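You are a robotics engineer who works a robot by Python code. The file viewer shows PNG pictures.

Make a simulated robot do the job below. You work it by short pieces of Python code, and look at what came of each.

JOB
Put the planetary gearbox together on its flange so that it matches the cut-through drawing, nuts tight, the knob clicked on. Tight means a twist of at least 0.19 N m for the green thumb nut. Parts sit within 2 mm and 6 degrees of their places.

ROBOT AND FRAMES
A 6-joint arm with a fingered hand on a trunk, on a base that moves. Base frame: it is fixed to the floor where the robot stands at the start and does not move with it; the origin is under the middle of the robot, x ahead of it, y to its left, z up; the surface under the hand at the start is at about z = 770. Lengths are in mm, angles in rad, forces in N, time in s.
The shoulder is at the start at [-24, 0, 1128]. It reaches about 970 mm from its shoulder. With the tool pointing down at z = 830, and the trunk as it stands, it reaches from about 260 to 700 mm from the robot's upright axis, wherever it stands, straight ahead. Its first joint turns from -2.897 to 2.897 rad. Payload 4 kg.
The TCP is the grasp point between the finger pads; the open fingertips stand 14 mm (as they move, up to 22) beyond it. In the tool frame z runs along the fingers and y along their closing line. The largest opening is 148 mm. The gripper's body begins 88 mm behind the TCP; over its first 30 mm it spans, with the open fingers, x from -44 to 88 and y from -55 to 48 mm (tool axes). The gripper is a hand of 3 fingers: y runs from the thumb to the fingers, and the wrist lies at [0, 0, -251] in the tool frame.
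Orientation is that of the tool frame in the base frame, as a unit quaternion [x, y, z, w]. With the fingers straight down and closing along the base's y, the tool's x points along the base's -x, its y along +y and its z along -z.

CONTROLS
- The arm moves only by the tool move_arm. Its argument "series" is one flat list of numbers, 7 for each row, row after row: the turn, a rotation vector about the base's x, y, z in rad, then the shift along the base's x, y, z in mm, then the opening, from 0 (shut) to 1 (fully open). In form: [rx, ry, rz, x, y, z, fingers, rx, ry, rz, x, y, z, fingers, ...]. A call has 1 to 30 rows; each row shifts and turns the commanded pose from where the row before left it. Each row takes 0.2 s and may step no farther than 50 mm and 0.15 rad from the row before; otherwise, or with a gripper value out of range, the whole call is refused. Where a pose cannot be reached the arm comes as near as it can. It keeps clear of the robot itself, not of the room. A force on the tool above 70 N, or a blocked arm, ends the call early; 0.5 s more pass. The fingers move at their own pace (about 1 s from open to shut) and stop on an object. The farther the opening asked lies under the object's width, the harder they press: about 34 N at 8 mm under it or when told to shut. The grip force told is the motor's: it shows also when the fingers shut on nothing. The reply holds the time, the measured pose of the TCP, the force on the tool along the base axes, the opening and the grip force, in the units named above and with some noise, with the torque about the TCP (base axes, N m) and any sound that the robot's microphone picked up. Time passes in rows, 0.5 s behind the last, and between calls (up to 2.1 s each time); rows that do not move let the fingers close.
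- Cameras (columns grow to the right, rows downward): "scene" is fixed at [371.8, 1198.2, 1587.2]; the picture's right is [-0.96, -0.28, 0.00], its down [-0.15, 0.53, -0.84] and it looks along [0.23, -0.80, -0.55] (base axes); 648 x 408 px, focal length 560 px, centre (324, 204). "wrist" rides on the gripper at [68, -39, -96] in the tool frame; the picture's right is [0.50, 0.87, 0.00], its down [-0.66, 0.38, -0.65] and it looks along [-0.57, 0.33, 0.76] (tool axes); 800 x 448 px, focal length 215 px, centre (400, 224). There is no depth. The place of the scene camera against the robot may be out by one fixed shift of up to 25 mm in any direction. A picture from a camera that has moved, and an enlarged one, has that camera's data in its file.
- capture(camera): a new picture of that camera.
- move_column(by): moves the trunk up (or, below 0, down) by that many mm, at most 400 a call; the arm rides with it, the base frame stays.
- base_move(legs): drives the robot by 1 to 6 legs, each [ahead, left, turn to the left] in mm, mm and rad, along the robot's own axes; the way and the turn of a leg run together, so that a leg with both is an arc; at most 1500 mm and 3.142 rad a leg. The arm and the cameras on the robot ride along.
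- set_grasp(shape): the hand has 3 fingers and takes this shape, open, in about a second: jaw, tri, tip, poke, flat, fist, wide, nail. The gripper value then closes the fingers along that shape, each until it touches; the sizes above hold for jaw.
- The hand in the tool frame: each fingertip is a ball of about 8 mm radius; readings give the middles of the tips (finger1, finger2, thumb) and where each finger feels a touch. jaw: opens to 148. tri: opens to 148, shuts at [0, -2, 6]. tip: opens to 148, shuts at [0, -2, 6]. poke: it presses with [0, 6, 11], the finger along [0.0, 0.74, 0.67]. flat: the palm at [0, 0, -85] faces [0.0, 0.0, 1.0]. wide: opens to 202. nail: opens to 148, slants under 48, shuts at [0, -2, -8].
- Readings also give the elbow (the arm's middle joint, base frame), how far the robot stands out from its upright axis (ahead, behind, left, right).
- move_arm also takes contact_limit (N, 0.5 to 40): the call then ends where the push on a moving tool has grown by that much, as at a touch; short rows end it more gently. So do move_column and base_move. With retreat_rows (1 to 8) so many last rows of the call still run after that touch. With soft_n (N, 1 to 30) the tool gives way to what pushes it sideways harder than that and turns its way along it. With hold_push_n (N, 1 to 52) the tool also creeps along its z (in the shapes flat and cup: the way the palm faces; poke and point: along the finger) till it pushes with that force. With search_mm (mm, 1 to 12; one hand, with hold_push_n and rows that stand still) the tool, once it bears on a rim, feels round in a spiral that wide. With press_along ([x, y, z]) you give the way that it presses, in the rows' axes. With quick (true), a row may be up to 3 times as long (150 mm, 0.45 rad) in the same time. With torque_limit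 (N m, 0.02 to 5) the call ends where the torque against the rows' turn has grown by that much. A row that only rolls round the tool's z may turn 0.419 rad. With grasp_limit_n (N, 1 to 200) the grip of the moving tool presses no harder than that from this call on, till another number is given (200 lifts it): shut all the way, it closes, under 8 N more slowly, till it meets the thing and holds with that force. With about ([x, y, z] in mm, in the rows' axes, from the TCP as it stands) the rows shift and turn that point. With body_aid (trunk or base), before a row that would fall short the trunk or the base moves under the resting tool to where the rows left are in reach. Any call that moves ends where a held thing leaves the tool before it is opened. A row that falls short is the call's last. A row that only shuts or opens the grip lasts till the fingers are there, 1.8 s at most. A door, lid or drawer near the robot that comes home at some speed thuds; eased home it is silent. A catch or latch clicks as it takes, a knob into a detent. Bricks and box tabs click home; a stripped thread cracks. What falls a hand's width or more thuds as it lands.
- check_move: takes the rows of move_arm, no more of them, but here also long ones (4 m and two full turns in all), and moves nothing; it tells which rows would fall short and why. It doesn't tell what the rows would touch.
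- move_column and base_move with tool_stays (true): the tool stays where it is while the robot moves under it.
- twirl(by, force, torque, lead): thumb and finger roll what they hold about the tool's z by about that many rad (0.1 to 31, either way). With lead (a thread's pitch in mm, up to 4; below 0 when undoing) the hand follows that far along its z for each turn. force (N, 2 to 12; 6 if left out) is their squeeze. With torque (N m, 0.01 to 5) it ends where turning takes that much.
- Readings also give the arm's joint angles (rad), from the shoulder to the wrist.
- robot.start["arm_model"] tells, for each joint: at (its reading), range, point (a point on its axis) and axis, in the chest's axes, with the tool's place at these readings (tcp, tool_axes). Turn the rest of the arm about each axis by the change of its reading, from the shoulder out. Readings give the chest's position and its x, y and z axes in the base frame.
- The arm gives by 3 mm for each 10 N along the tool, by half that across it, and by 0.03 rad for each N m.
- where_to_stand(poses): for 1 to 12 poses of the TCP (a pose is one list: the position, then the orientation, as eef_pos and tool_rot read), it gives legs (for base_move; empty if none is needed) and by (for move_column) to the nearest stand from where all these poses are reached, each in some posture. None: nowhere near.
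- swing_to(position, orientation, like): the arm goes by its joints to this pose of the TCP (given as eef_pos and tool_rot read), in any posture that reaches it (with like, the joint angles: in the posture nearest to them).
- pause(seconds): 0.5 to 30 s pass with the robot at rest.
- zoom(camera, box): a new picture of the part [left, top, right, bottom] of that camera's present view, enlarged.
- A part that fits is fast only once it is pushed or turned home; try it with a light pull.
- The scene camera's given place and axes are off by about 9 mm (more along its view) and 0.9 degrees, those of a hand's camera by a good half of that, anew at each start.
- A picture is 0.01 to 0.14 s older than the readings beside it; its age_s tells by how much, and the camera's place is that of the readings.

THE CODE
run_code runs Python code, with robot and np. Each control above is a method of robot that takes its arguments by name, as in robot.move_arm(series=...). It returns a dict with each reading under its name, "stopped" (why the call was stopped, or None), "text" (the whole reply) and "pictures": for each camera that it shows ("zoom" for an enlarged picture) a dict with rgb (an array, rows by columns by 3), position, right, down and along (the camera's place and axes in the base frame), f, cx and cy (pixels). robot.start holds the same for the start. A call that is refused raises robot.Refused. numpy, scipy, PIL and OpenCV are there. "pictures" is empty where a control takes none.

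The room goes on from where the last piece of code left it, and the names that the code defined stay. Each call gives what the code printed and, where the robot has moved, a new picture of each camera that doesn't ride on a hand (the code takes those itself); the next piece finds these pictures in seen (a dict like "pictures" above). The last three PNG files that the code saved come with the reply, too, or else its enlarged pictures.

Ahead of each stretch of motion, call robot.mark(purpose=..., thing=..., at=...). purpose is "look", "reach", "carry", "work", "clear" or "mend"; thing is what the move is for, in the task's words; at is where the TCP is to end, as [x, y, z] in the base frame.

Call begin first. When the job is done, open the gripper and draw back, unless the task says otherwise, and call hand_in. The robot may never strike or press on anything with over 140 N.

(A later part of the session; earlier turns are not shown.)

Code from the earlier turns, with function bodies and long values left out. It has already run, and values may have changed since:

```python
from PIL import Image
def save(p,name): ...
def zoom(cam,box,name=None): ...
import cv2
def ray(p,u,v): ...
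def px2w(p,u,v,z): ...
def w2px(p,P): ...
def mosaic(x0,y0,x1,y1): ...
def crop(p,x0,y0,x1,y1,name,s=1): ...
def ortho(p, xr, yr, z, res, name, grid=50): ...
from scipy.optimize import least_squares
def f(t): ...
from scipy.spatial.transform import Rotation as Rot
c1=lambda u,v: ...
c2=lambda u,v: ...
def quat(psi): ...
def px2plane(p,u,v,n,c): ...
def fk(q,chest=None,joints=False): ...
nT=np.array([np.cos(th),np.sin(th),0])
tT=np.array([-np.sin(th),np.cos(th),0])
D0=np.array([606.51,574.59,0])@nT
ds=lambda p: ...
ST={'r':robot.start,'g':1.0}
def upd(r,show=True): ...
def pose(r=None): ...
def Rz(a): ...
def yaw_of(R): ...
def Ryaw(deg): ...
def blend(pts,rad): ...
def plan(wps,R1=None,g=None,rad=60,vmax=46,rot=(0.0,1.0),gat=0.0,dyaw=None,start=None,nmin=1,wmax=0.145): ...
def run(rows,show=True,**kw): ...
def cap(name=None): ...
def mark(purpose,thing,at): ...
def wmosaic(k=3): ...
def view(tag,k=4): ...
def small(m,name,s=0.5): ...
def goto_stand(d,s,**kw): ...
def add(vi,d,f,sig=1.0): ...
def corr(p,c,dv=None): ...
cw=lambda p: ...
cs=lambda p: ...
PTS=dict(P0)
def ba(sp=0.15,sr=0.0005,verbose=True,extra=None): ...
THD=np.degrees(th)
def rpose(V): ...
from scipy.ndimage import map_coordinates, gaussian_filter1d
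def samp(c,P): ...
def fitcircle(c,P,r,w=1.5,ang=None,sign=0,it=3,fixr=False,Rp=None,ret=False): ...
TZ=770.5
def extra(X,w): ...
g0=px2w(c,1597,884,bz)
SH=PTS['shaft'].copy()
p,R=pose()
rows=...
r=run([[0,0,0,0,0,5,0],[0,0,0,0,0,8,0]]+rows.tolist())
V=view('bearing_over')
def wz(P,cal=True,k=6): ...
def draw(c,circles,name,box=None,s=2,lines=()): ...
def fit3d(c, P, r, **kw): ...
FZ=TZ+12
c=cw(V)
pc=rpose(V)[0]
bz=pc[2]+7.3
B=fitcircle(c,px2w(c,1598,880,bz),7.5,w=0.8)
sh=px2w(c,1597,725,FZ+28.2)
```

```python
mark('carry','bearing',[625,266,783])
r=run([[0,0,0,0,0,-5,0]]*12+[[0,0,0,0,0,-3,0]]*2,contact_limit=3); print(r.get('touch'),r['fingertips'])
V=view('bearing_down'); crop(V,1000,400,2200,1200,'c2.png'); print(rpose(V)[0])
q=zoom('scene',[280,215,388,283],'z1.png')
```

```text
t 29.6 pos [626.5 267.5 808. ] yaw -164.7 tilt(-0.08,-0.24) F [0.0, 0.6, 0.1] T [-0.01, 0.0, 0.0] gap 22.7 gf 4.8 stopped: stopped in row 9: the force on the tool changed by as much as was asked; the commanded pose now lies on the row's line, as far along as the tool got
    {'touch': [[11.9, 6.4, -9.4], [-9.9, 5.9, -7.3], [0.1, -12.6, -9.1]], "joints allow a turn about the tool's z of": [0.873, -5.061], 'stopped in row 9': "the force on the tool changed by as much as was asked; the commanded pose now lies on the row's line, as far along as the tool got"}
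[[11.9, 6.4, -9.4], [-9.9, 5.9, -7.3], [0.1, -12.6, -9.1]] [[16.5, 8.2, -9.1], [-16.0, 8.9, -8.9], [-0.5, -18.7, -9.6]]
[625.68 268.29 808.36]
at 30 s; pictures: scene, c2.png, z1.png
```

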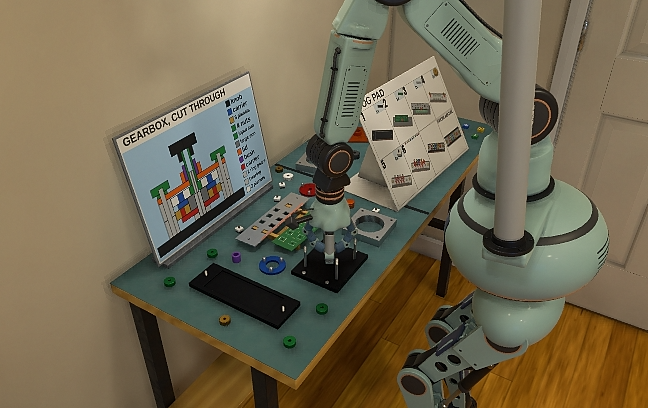

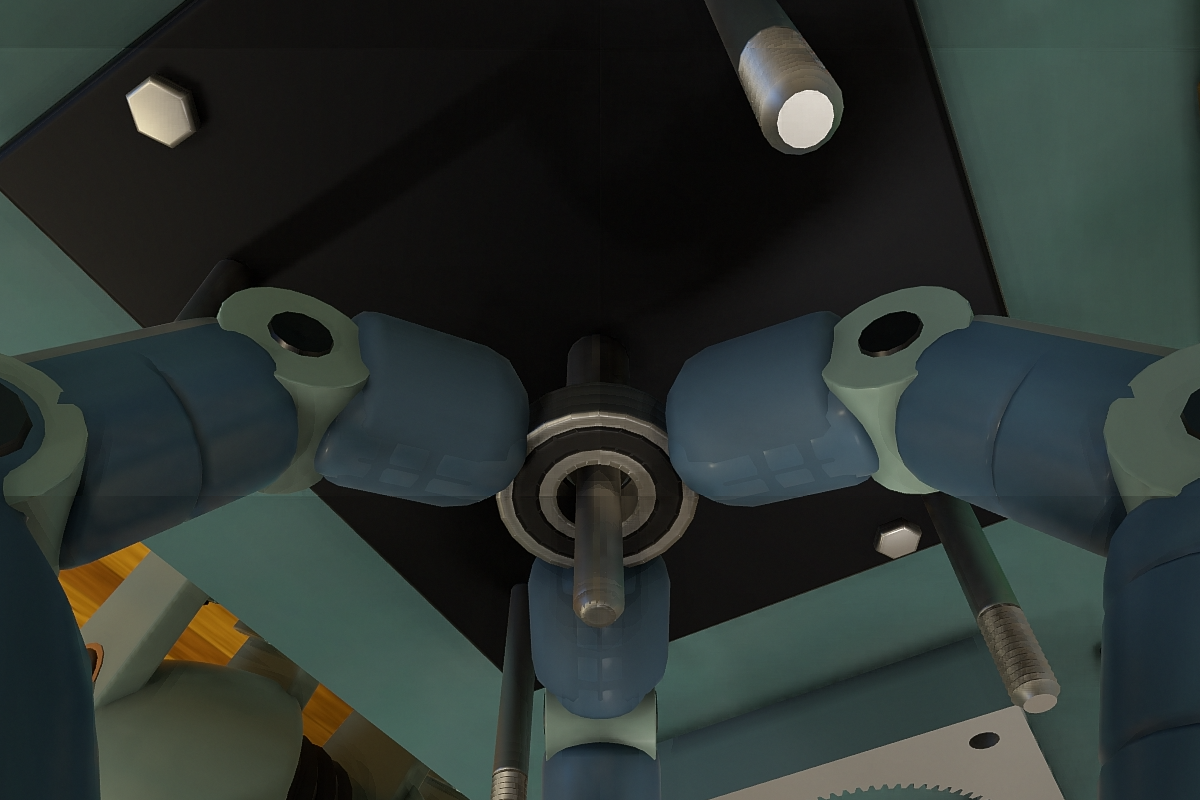

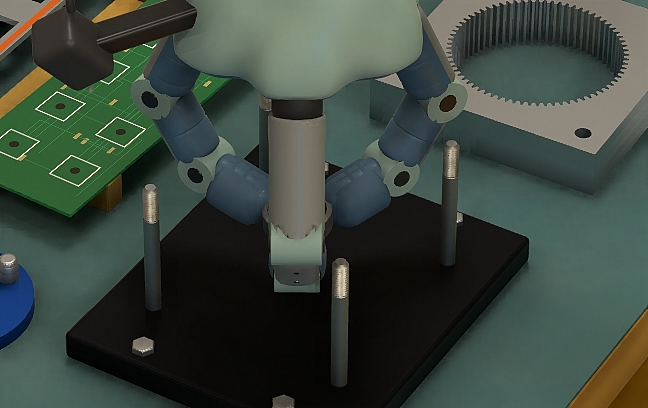

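```python
def fitpose(c,P,circ,w=1.0,it=4,Rp=None,prior=None):
    # circ: list of (radius, dz, angles); fits centre and tilt
    P=np.array(P,float); rv=np.zeros(3) if Rp is None else Rot.from_matrix(Rp).as_rotvec()
    for k in range(it):
        Rm=Rot.from_rotvec(rv).as_matrix(); pts=[]
        for r,dz,ang in circ:
            a=np.radians(np.arange(0,360,3.) if ang is None else np.asarray(ang,float)); E=np.stack([np.cos(a),np.sin(a),0*a],1)@Rm.T
            rr=np.arange(r-w-0.3,r+w+0.3,0.04); C=P+Rm[:,2]*dz
            I=gaussian_filter1d(samp(c,C+E[:,None,:]*rr[None,:,None]),2.5,axis=1); g=np.linalg.norm(np.gradient(I,axis=1),axis=2); g[:,:7]=0; g[:,-7:]=0
            Q=C+E*rr[g.argmax(1)][:,None]; wt=np.clip(g.max(1)/np.median(g.max(1)),0,1)
            pts.append((Q-c['position'],r,dz,wt))
        def fn(x):
            n=Rot.from_rotvec([x[3],x[4],0]).as_matrix()[:,2]; out=[]
            for d,r,dz,wt in pts:
                C=x[:3]+n*dz; t=((C-c['position'])@n)/(d@n); out.append(wt*(np.linalg.norm(c['position']+d*t[:,None]-C,axis=1)-r))
            return np.concatenate(out)
        s=least_squares(fn,np.r_[P,rv[:2]],loss='cauchy',f_scale=0.08,x_scale=[1,1,1,.05,.05]); P=s.x[:3]; rv=np.r_[s.x[3:],0]; w=max(0.35,w*0.65)
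    return P,np.degrees(Rot.from_rotvec(rv).as_matrix()[:2,2]),round(float(np.mean(np.abs(s.fun)<0.12)),2)
c=cw(V); pc=rpose(V)[0]
print(fitpose(c,px2w(c,1598,895,pc[2]+8.5),[(7.5,0,None),(11,0,None)],w=1.2))
print('shaft top',px2w(c,1598,1012,SH[2]),'studBL',px2w(c,1805,519,837.9),'studBR',px2w(c,2040,1103,837.9))
draw(c,[([SH[0],SH[1],FZ],5),(SH,2)],'c1.png',box=(1480,700,1720,1050),s=4)
```

```text
(array([624.99, 269.41, 817.51]), array([2.65, 1.81]), 0.97)
shaft top [624.57 269.   836.41] studBL [673.12 296.44 837.9 ] studBR [652.04 219.46 837.9 ]
at 30 s; pictures: c1.png
```

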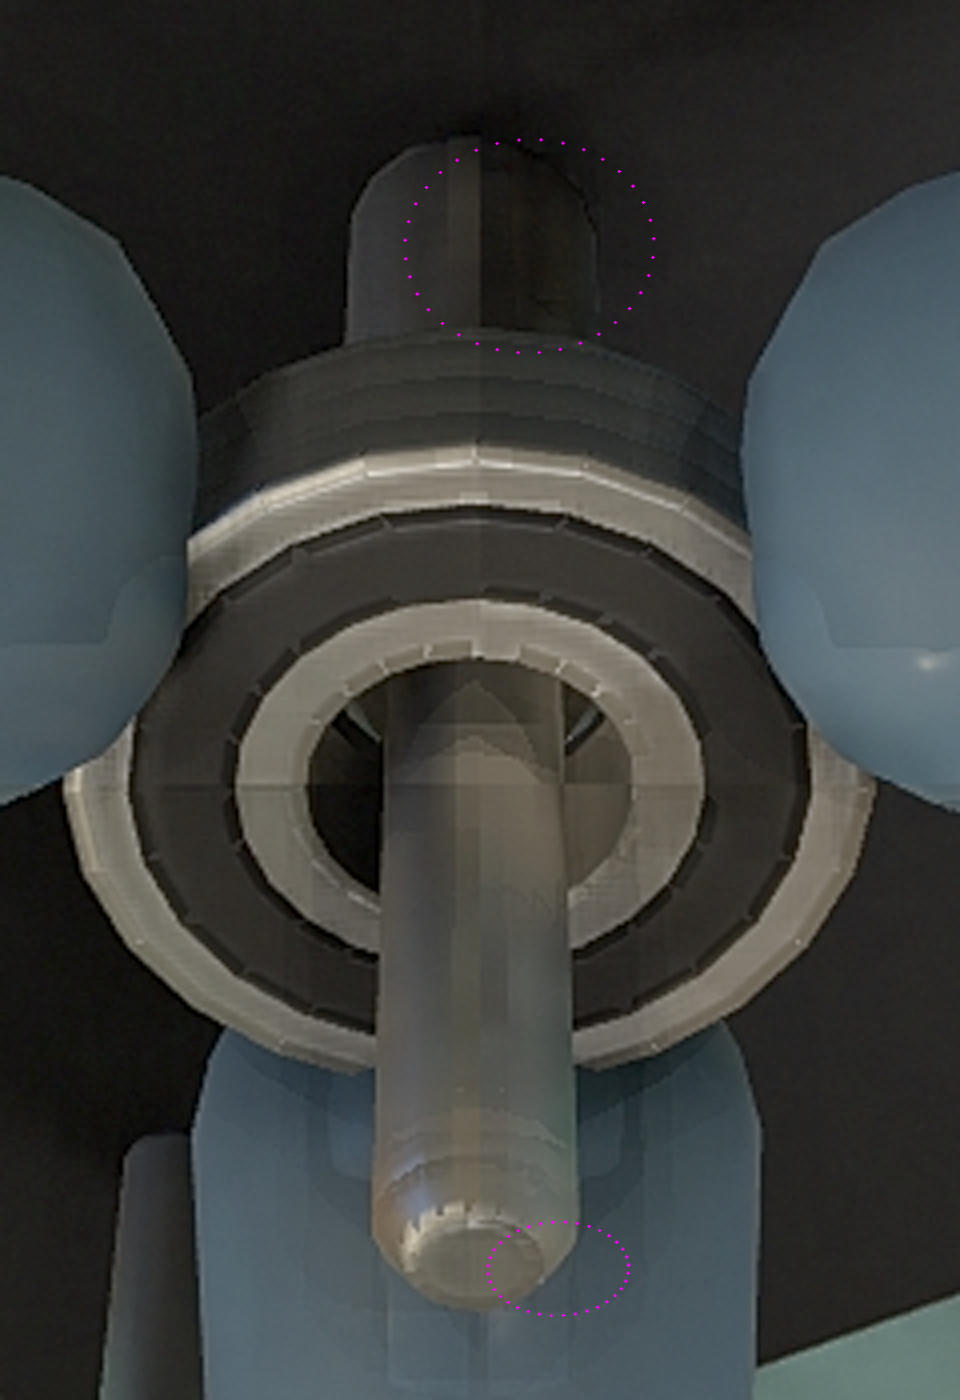

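```python
r=run([[0,0,0,-0.45,-0.45,0,0]]+[[0,0,0,0,0,-2,0]]*4+[[0,0,0,0,0,-4,0]]*5,contact_limit=6,grasp_limit_n=12); print(r.get('touch'),r['fingertips'])
V=view('bearing_down2'); crop(V,1000,400,2200,1200,'c2.png'); print(rpose(V)[0])
c=cw(V); pc=rpose(V)[0]
print(fitpose(c,px2w(c,1598,895,pc[2]+8.5),[(7.5,0,None),(11,0,None)],w=1.2))
q=zoom('scene',[280,215,388,283],'z1.png')
```

```text
t 32.4 pos [625.5 265.3 781.1] yaw -164.8 tilt(-0.08,-0.24) F [-1.7, -0.7, 1.4] T [0.01, -0.03, 0.03] gap 21.7 gf 11.6 stopped: stopped in row 10: the force on the tool changed by as much as was asked; the commanded pose now lies on the row's line, as far along as the tool got
    {'touch': [[10.7, 6.3, -7.8], [-10.4, 5.0, -8.9], [-0.1, -13.5, -8.6]], "joints allow a turn about the tool's z of": [0.698, -5.236], 'stopped in row 10': "the force on the tool changed by as much as was asked; the commanded pose now lies on the row's line, as far along as the tool got"}
[[10.7, 6.3, -7.8], [-10.4, 5.0, -8.9], [-0.1, -13.5, -8.6]] [[15.1, 9.2, -8.9], [-15.2, 7.8, -9.4], [-0.5, -18.7, -9.6]]
[625.78 265.88 781.31]
(array([624.79, 267.18, 790.75]), array([2.78, 0.64]), 0.99)
at 32 s; pictures: scene, c2.png, z1.png
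```

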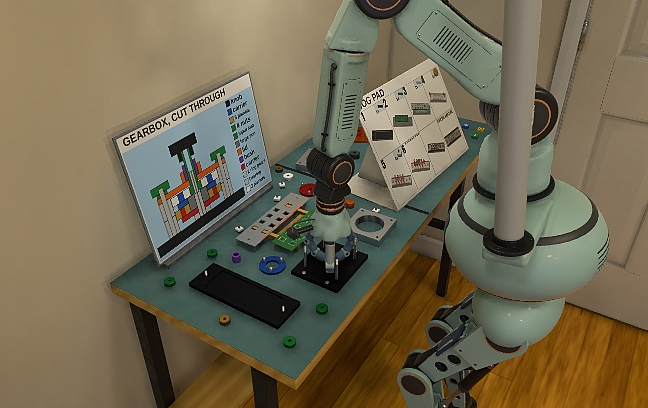

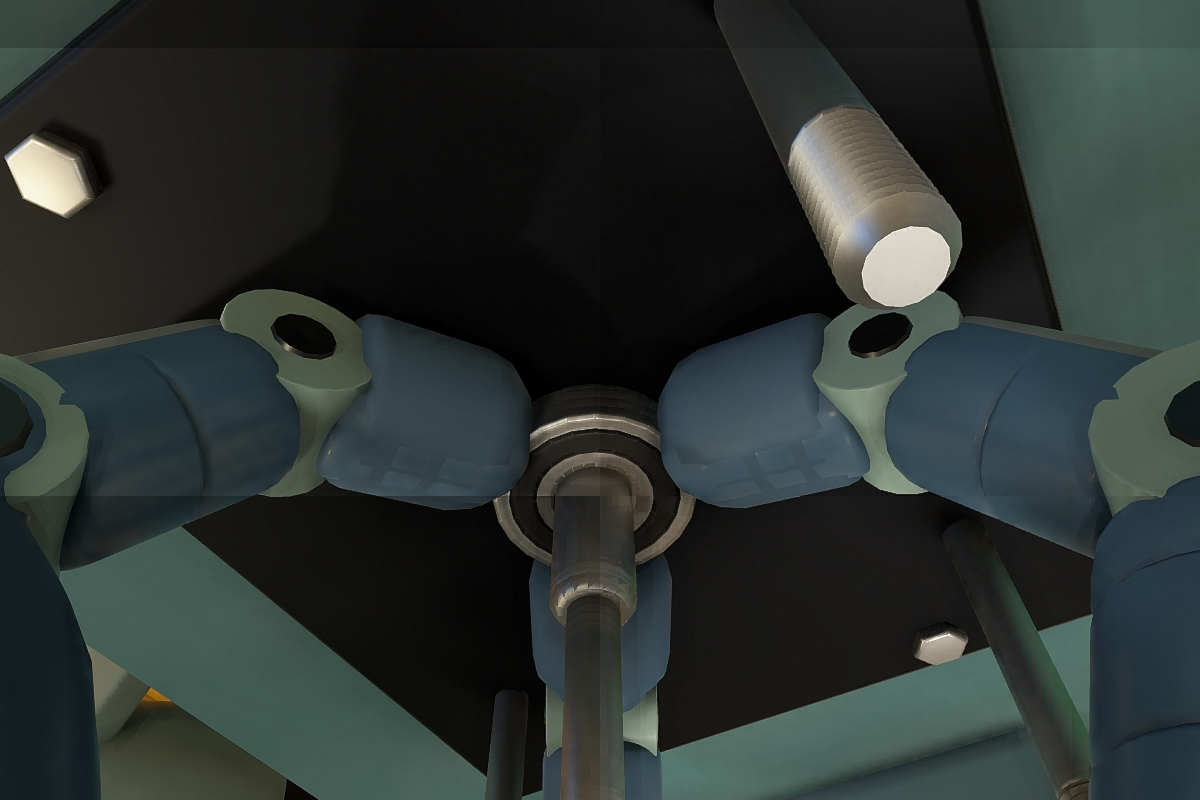

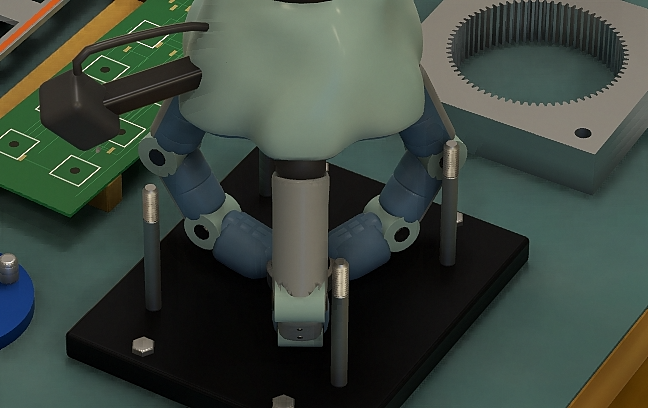

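```python
mark('clear','bearing',[625,266,860])
p,R=pose(); RC=PTS['red'].copy()
rows,Pp,Rs=plan([[p[0],p[1],895],[RC[0],RC[1],885],[RC[0],RC[1],835]],Ryaw(THD-153),rad=45,start=(p+[0,0,1],R),rot=(0.3,0.9))
rows[:,6]=np.where(np.arange(len(rows))>=5,0.46,0.23)
run([[0,0,0,0,0,1,0.23],[0,0,0,0,0,0,0.23]]+rows[:4].tolist()) if False else None
print(np.c_[Pp[1:],rows[:,6]])
mark('reach','red carrier',[RC[0],RC[1],788])
r=run([[0,0,0,0,0,1,0.23],[0,0,0,0,0,0,0.23]]+rows.tolist()); print(r['fingertips'])
V=view('red_pre'); small(V,'c2.png'); print(rpose(V)[0])
q=zoom('scene',[280,215,388,283],'z1.png'); q=zoom('scene',[250,130,380,212],'z2.png')
```

```text
[[625.5  265.3  795.18   0.23]
 [625.5  265.3  824.62   0.23]
 [626.39 263.46 866.97   0.23]
 [639.58 236.28 892.93   0.23]
 [658.13 198.06 892.66   0.23]
 [676.68 159.83 891.33   0.46]
 [695.24 121.59 890.     0.46]
 [713.79  83.36 888.67   0.46]
 [732.34  45.12 887.34   0.46]
 [750.86   6.97 884.97   0.46]
 [762.99 -18.03 864.15   0.46]
 [764.95 -22.06 842.79   0.46]
 [764.98 -22.13 835.     0.46]]
t 35.8 pos [765.3 -22.5 832.4] yaw -168.4 tilt(-0.23,-0.02) F [0.6, -0.1, 0.1] T [0.0, -0.02, 0.0] gap 68.0 gf 0.1 stopped: None
    {"joints allow a turn about the tool's z of": [1.92, -4.014]}
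[[37.7, 20.5, 3.3], [-37.2, 20.9, 4.0], [0.2, -42.3, 2.0]]
[765.38 -21.51 833.27]
at 36 s; pictures: scene, c2.png, z1.png, z2.png
```

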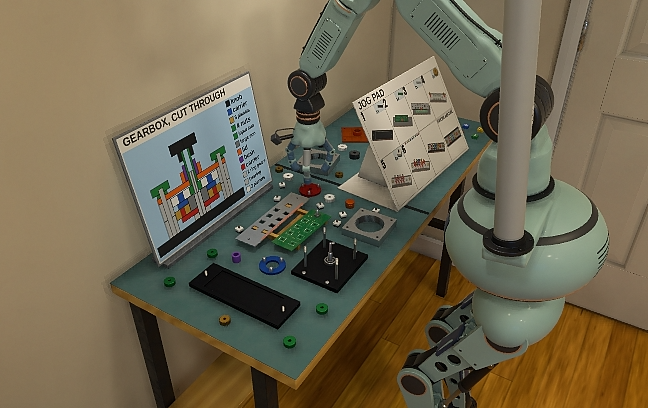

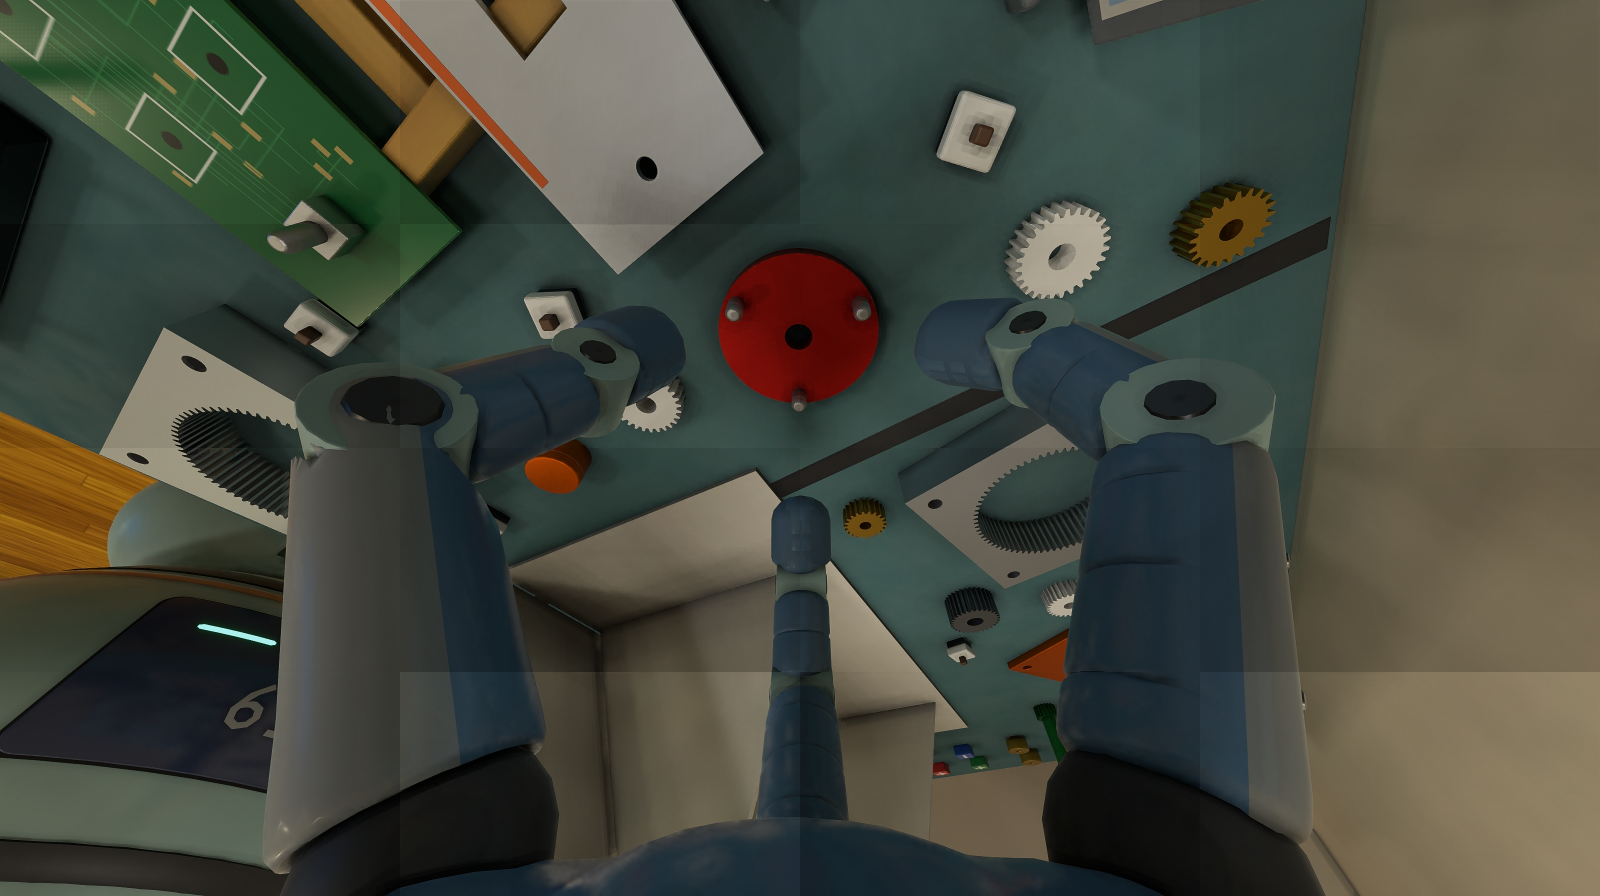

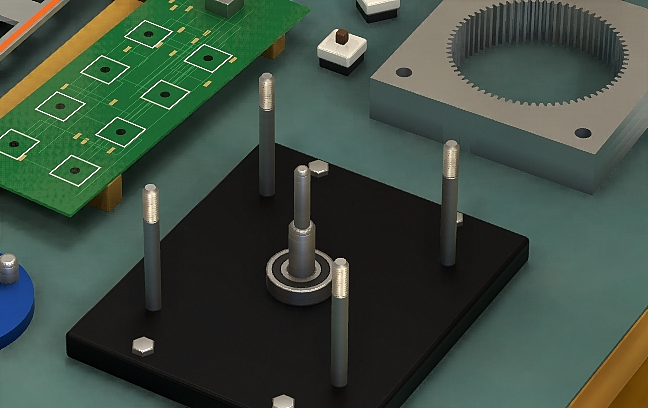

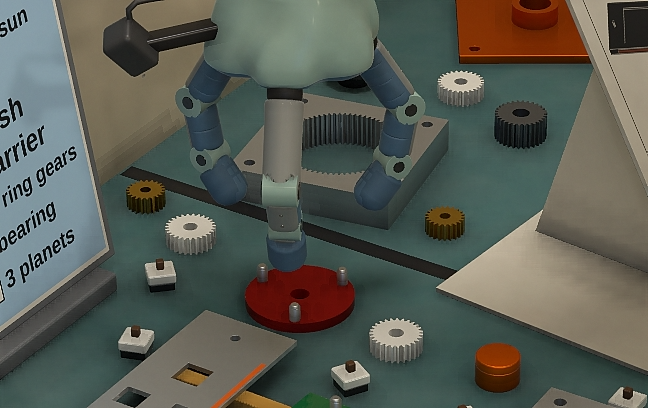

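```python
c=cw(V); H=lambda u,v,z:px2w(c,2*u,2*v,z)
C=fitcircle(c,H(798.5,337,TZ+6),30,w=1.5,ang=np.arange(150,330,3)); print(C,ds(C[0])); C=fitcircle(c,H(798.5,337,TZ+6),5.2,w=1); print(C,ds(C[0]))
for uv in ((733,313),(862.5,313),(798.5,405)):
    q=H(*uv,TZ+14.6); d=q-C[0]; print('pin',q,np.hypot(*d[:2]),np.degrees(np.arctan2(d[1],d[0]))-THD)
print('panel',ds(H(618,274,788)),ds(H(764,153,788)),ds(H(646.5,168,788)),ds(PTS['panelR']),PTS['panelR'])
for k,uv in (('gold3',(1231,230)),('white2',(1062,256.5)),('gold2',(865,525)),('white1',(646,405))): print(k,ds(H(*uv,TZ+10)),ds(PTS[k]))
print('table back',ds(H(1330,230,TZ)),ds(H(1360,30,TZ)),'board foot',ds(H(1095,43,TZ)),ds(H(1250,5,TZ)))
print('card base',ds(H(757,470,TZ+2)),ds(H(966,727,TZ+2)),ds(H(935,703,TZ+2)),ds(H(600,632,TZ+2)))
print('input sun foot',ds(H(1045,712,TZ+5)))
crop(V,1800,1200,2300,1600,'c1.png',2.5)
```

```text
(array([763.65, -21.04, 776.5 ]), 29.94, 0.95) (307.4, 179.3)
(array([763.58, -21.08, 776.5 ]), 5.22, 1.0) (307.3, 179.2)
pin [758.69   4.35 785.1 ] 25.893975672639765 116.02804737950592
pin [787.9  -28.77 785.1 ] 25.50497456131898 -2.3913713702504182
pin [744.85 -37.5  785.1 ] 24.905431922224544 -123.59864775568016
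panel (274.9, 233.2) (332.1, 233.3) (303.4, 248.2) (304.9, 247.1) [779.02  45.07 787.82]
gold3 (440.6, 136.7) (442.6, 135.5)
white2 (395.0, 157.4) (396.4, 156.7)
gold2 (278.5, 72.6) (280.0, 71.4)
white1 (239.4, 190.4) (240.9, 189.4)
table back (474.4, 111.5) (475.4, 168.2) board foot (417.4, 203.5) (451.4, 189.5)
card base (250.1, 130.1) (207.9, -290.3) (206.4, -208.2) (52.2, 61.9)
input sun foot (289.4, -280.2)
at 36 s; pictures: c1.png
```

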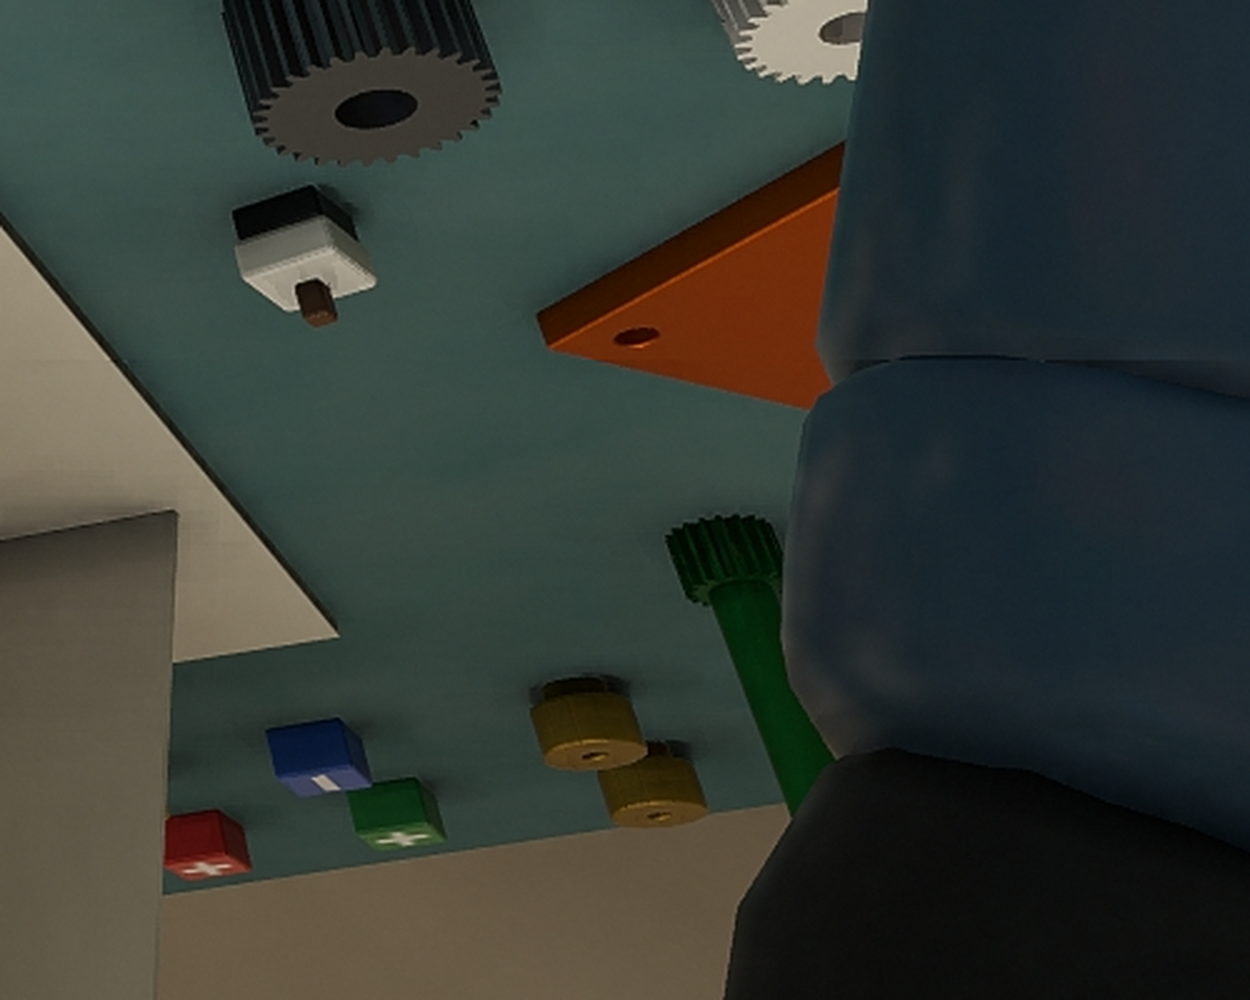

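```python
GC=np.array([0,-1.5,0])
def gc(V):
    p,R=rpose(V); return p+R@GC
d=C[0]-gc(V); dz=TZ+17.3-rpose(V)[0][2]; print(d,dz)
upd(robot.set_grasp(shape='tip')); ST['g']=1.0
g=63/148
r=run([[0,0,0,0,0,-1,g],[0,0,0,d[0]/3,d[1]/3,-2,g],[0,0,0,d[0]/3,d[1]/3,-4,g],[0,0,0,d[0]/3,d[1]/3,-6,g],[0,0,0,0,0,-8,g],[0,0,0,0,0,-4,g]]); print(r['fingertips'])
r=run([[0,0,0,0,0,(dz+25)/5,g]]*5,contact_limit=2.5); print(r.get('touch'),r['fingertips'])
V=view('red_low'); crop(V,1000,400,2200,1200,'c2.png'); c=cw(V); print(rpose(V)[0])
C2=fitpose(c,C[0],[(30,0,None),(5.2,0,None)],w=2); print(C2,C2[0]-gc(V))
q=zoom('scene',[260,150,368,218],'z2.png')
```

```text
[ -1.5   -1.04 -56.78] -45.47364696849695
t 36.7 pos [765.1 -22.2 832.8] yaw -168.4 tilt(-0.11,-0.01) F [0.7, -1.1, -0.4] T [0.02, -0.02, -0.04] gap 141.4 gf 0.0 stopped: None
t 38.4 pos [763.7 -22.4 810.2] yaw -168.4 tilt(-0.11,-0.01) F [-0.2, 0.5, -0.1] T [-0.02, -0.02, 0.02] gap 66.6 gf 3.8 stopped: None
    {"joints allow a turn about the tool's z of": [1.92, -4.014]}
[[32.9, 19.2, 5.7], [-31.4, 18.6, 5.3], [-0.2, -43.5, 5.9]]
t 39.7 pos [763.6 -22.2 789.5] yaw -168.4 tilt(-0.22,-0.14) F [0.2, -0.3, 0.6] T [-0.01, -0.01, -0.01] gap 63.7 gf 0.1 stopped: None
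    {"joints allow a turn about the tool's z of": [1.92, -4.014]}
None [[33.9, 20.5, 6.0], [-34.0, 19.5, 5.9], [-0.6, -40.4, 5.9]]
[763.31 -22.03 790.63]
(array([763.15, -21.47, 776.57]), array([-0.11,  0.01]), 0.99) [  0.15  -0.91 -14.06]
at 40 s; pictures: scene, c2.png, z2.png
```

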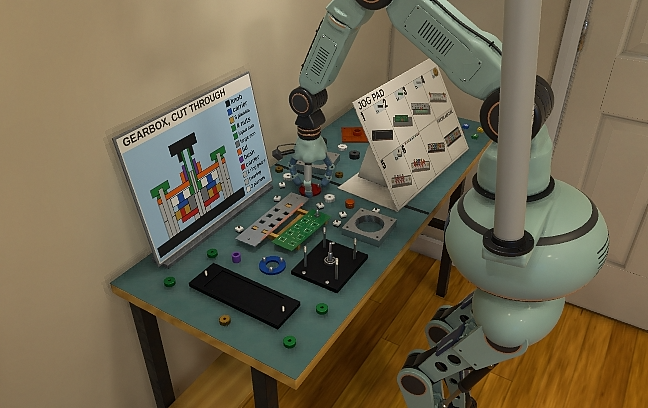

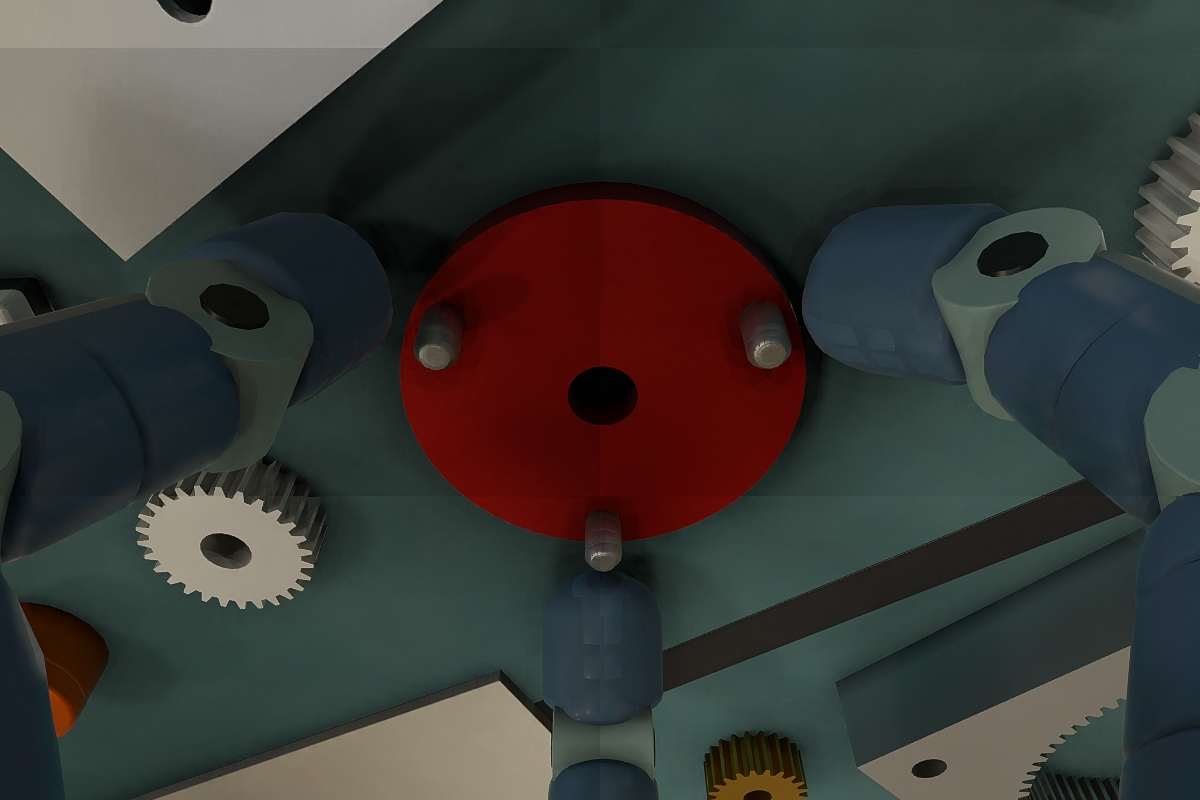

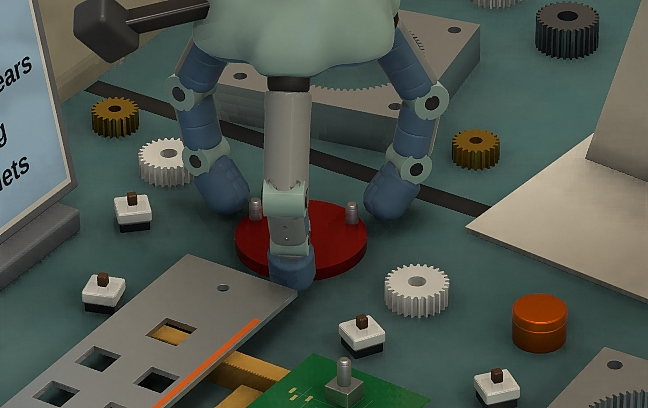

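```python
r=run([[0,0,0,0.1,-0.6,-3.2,g],[0,0,0,0,0,0,g],[0,0,0,0,0,0,0]],grasp_limit_n=10); print(r.get('touch'),r['fingertips'])
V=view('red_grip'); crop(V,1000,400,2200,1200,'c2.png'); c=cw(V); print(rpose(V)[0])
C2=fitpose(c,C[0],[(30,0,None),(5.2,0,None)],w=2); print(C2,C2[0]-gc(V))
q=zoom('scene',[260,150,368,218],'z2.png')
```

```text
t 41.1 pos [763.  -22.1 786.2] yaw -168.4 tilt(-0.11,-0.01) F [-0.2, -0.1, 0.0] T [-0.01, 0.03, 0.02] gap 53.5 gf 10.4 stopped: None
    {'mean force': [-0.2, 0.12, -0.05], 'touch': [[25.2, 15.7, 5.2], [-24.0, 13.9, 5.8], [0.7, -28.7, 5.6]], "joints allow a turn about the tool's z of": [1.92, -4.014]}
[[25.2, 15.7, 5.2], [-24.0, 13.9, 5.8], [0.7, -28.7, 5.6]] [[29.1, 16.4, 5.5], [-30.2, 16.7, 4.8], [0.2, -34.2, 5.4]]
[762.96 -21.68 787.66]
(array([762.72, -21.2 , 776.22]), array([-0.09,  0.08]), 0.98) [  0.07  -0.99 -11.43]
at 41 s; pictures: scene, c2.png, z2.png
```

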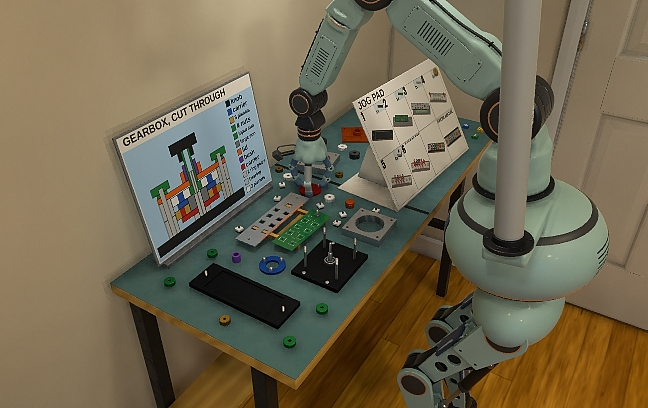

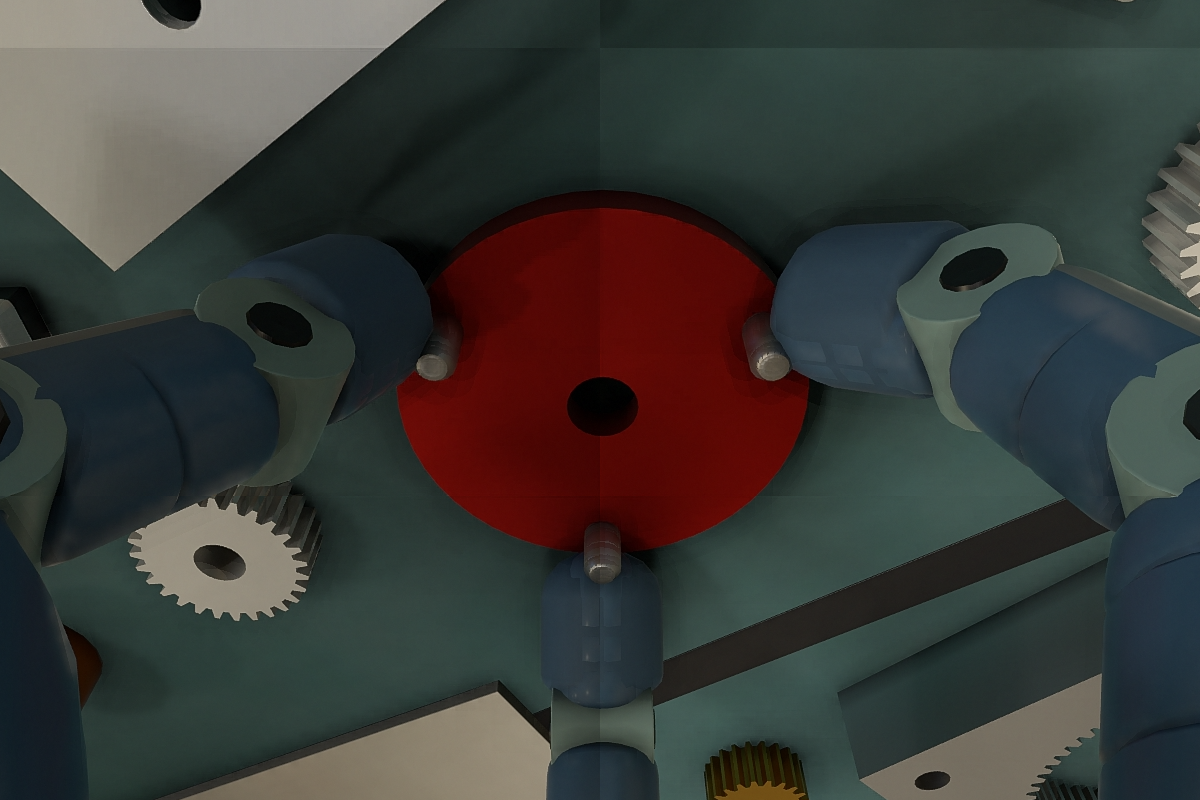

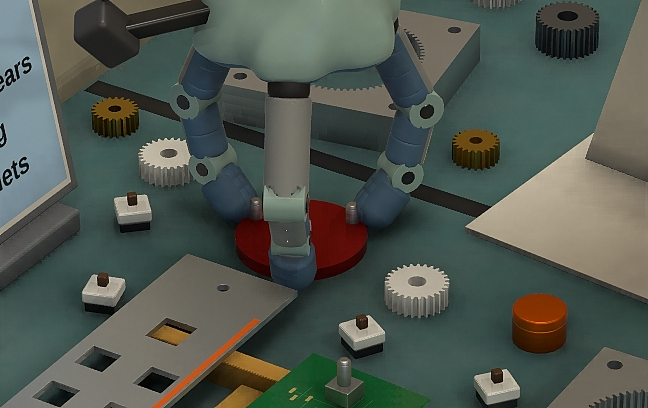

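```python
SH=np.array([624.9,267.6,836.4])
def Rt(psi): return Ryaw(THD+psi)
def carry(to,R1,zc,off=np.zeros(3),first=(4,8),rad=45,via=(),rot=(0.15,0.9),**kw):
    # off: held thing's centre in the tool frame
    p,R=pose(); tgt=np.array(to,float)-R1@off*np.array([1,1,0]); s=sum(first)
    rows,Pp,Rs=plan([[p[0],p[1],zc]]+[list(v) for v in via]+[[tgt[0],tgt[1],zc],tgt],R1,rad=rad,start=(p+[0,0,s],R),rot=rot,**kw)
    return np.array([[0,0,0,0,0,f,ST['g']] for f in first]+rows.tolist())
p,R=rpose(V); off=R.T@(C2[0]-p); print(off)
mark('carry','red carrier',[SH[0],SH[1],807])
r=run(carry([SH[0],SH[1],861],Rt(-150),882,off)); print(r.get('touch'),r['fingertips'])
V=view('red_over'); small(V,'c2.png'); c=cw(V); p,R=rpose(V); print(p)
C3=fitpose(c,p+R@off,[(30,0,None),(5.2,0,None)],w=2); print(C3,R.T@(C3[0]-p))
```

```text
[-0.11 -0.53 11.43]
t 44.4 pos [626.2 265.2 862.8] yaw -165.3 tilt(-0.03,0.23) F [0.0, 0.2, -0.3] T [0.03, 0.01, 0.01] gap 52.7 gf 9.7 stopped: None
    {'touch': [[24.7, 15.4, 6.5], [-25.0, 12.8, 5.5], [1.3, -27.8, 5.9]], "joints allow a turn about the tool's z of": [1.047, -4.887]}
[[24.7, 15.4, 6.5], [-25.0, 12.8, 5.5], [1.3, -27.8, 5.9]] [[29.1, 16.4, 5.5], [-29.5, 16.7, 4.9], [0.2, -34.2, 5.4]]
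[627.86 265.47 863.1 ]
(array([627.61, 266.  , 851.5 ]), array([ 0.19, -0.18]), 0.97) [-0.1  -0.52 11.6 ]
at 44 s; pictures: scene, c2.png
```

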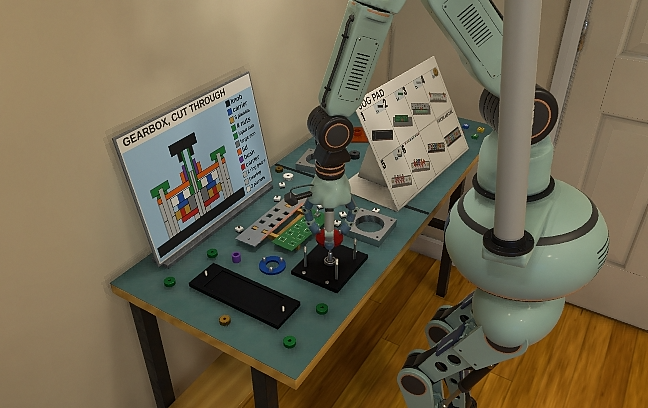

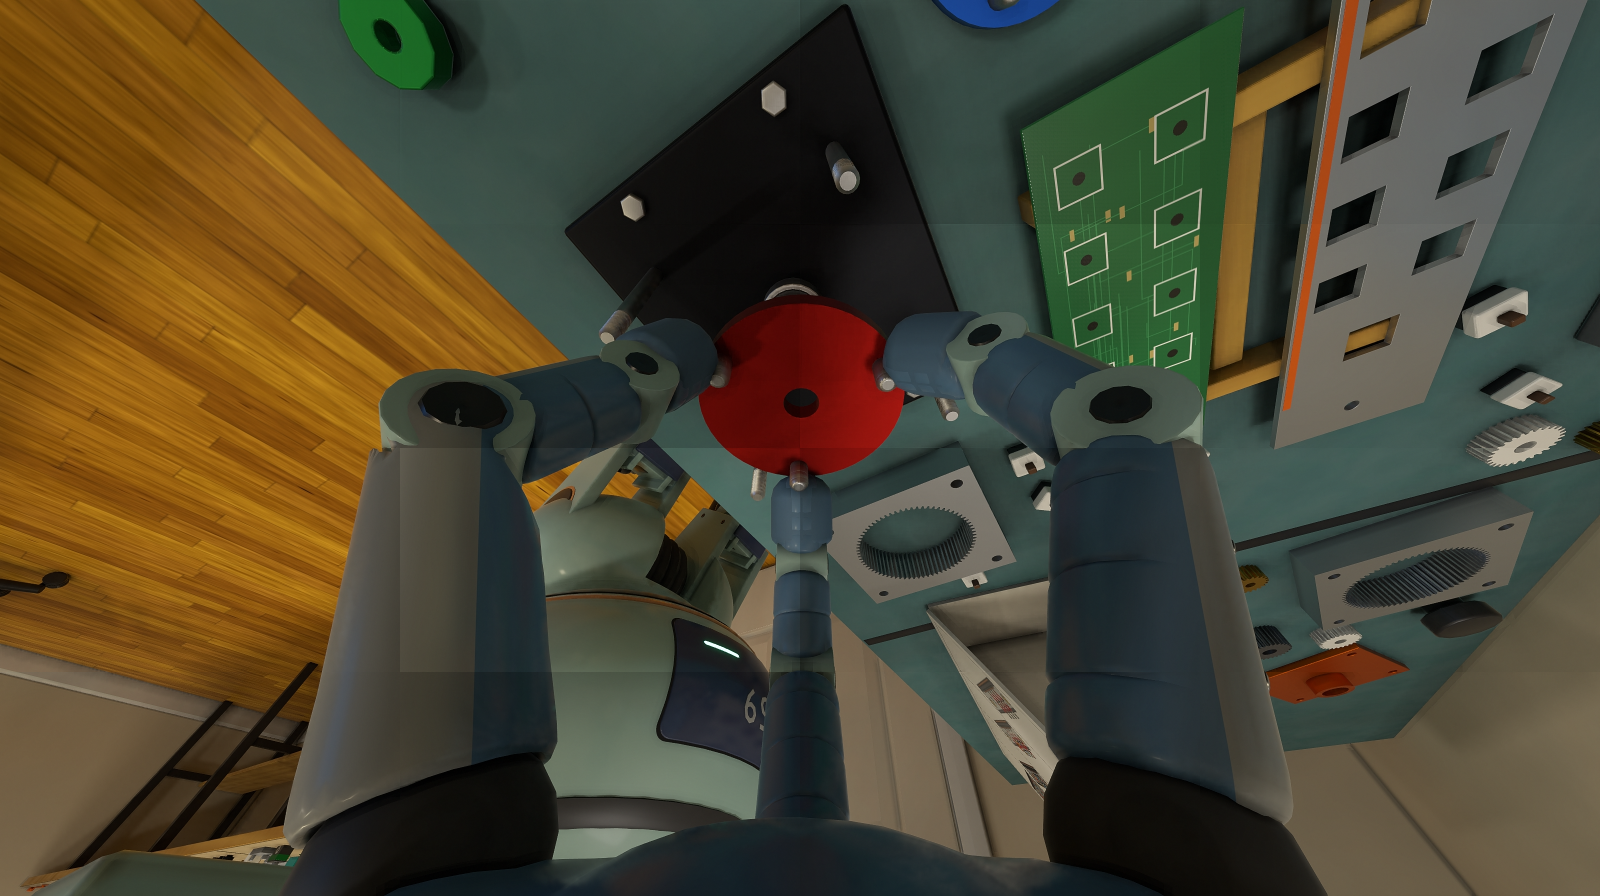

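```python
TD=lambda d,s,z:nT*(D0+d)+tT*s+np.array([0,0,z])
def findc(c,P,r,sign,win=3.0,ang=None):
    res=0.1; n=int((r+win+1)/res); ax=np.arange(-n,n+1)*res; X,Y=np.meshgrid(ax,ax)
    Q=np.array(P)+np.stack([X,Y,0*X],-1)
    if ((Q-c['position'])@c['along']).min()<10: return None
    uv=w2px(c,Q); h,w=c['rgb'].shape[:2]
    if uv.min()<0 or uv[...,0].max()>w or uv[...,1].max()>h: return None
    I=cv2.GaussianBlur(np.log(samp(c,Q).mean(2)+15),(0,0),1.5); gy,gx=np.gradient(I)
    m=int(win/res); a=np.radians(np.arange(0,360,10.) if ang is None else ang); sc=[]
    for t in a:
        ox,oy=int(round(r*np.cos(t)/res)),int(round(r*np.sin(t)/res)); sl=(slice(n+oy-m,n+oy+m+1),slice(n+ox-m,n+ox+m+1))
        gr=gx[sl]*np.cos(t)+gy[sl]*np.sin(t); sc.append(np.clip(np.abs(gr) if sign==0 else sign*gr,-0.04,0.04))
    sc=np.mean(sc,0); j=np.unravel_index(sc.argmax(),sc.shape)
    P1=np.array(P)+np.array([(j[1]-m)*res,(j[0]-m)*res,0])
    P2,rr,q=fitcircle(c,P1,r,w=0.35,sign=sign,it=2,ang=ang)
    return P2,rr,q,round(float(sc.max()),3)
c=cw(V)
for k,uv in (('pcb4',(1086,260)),('pcb5',(1174,292.5)),('pcb6',(1092,326)),('pcb7',(1172.5,353))): PTS[k]=px2w(c,2*uv[0],2*uv[1],PTS['pcb1'][2])
LM={}
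for k in ('pcb1','pcb2','pcb3','pcb4','pcb5','pcb6','pcb7'): LM[k]=(2.3,1)
for k in ('r1a','r1b','r1c','r1d','r2a','r2b','r2c','r2d'): LM[k]=(3.2,1)
for k in ('panelL','panelR'): LM[k]=(2.7,1)
for k in ('studFL','studBL','studFR','studBR','shaft'): LM[k]=(2.0,-1)
for k in LM: print(k,PTS[k],findc(c,PTS[k],*LM[k],win=4))
```

```text
pcb1 [756.34 220.69 786.17] (array([758.05, 217.11, 786.17]), 2.49, 0.68, 0.02)
pcb2 [727.75 230.14 786.21] (array([726.89, 231.62, 786.21]), 1.99, 1.0, 0.017)
pcb3 [747.1  192.3  786.22] (array([746.09, 194.06, 786.22]), 2.0, 0.99, 0.021)
pcb4 [717.65 203.39 786.17] (array([717.74, 203.19, 786.17]), 1.99, 1.0, 0.017)
pcb5 [736.89 166.03 786.17] (array([736.98, 165.6 , 786.17]), 1.99, 1.0, 0.019)
pcb6 [708.42 175.03 786.17] (array([708.58, 174.76, 786.17]), 1.99, 0.99, 0.02)
pcb7 [727.84 137.31 786.17] (array([727.81, 137.15, 786.17]), 1.99, 0.97, 0.02)
r1a [600.47  59.83 791.  ] (array([599.96,  62.22, 791.  ]), 3.29, 0.99, 0.04)
r1b [522.78  79.21 790.9 ] (array([522.55,  81.29, 790.9 ]), 3.3, 0.88, 0.04)
r1c [542.09 156.96 790.97] (array([542.01, 158.84, 790.97]), 3.26, 0.66, 0.014)
r1d [619.68 137.52 790.95] (array([619.22, 139.67, 790.95]), 3.29, 0.99, 0.04)
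r2a [ 821.96 -207.64  791.62] (array([ 820.49, -202.89,  791.62]), 3.3, 0.72, 0.024)
r2b [ 742.67 -200.78  791.41] (array([ 741.33, -196.81,  791.41]), 3.3, 0.6, 0.04)
r2c [ 749.3  -121.27  791.36] (array([ 748.21, -117.32,  791.36]), 3.3, 0.7, 0.04)
r2d [ 828.9  -127.96  791.67] (array([ 827.17, -123.22,  791.67]), 3.29, 0.86, 0.016)
panelL [831.67 244.62 787.72] None
panelR [779.02  45.07 787.82] (array([777.6 ,  48.39, 787.82]), 2.78, 0.93, 0.04)
studFL [597.51 315.66 837.86] (array([597.13, 317.07, 837.86]), 1.97, 0.86, 0.033)
studBL [674.38 294.62 837.94] (array([674.06, 296.03, 837.94]), 1.98, 1.0, 0.04)
studFR [576.56 238.63 837.9 ] (array([575.95, 240.03, 837.9 ]), 1.95, 0.96, 0.02)
studBR [653.6  217.5  837.83] (array([652.96, 218.96, 837.83]), 1.99, 1.0, 0.04)
shaft [625.63 266.61 836.41] (array([626.36, 263.55, 836.41]), 1.92, 0.49, 0.01)
at 44 s; pictures: none, as the robot has not moved
```

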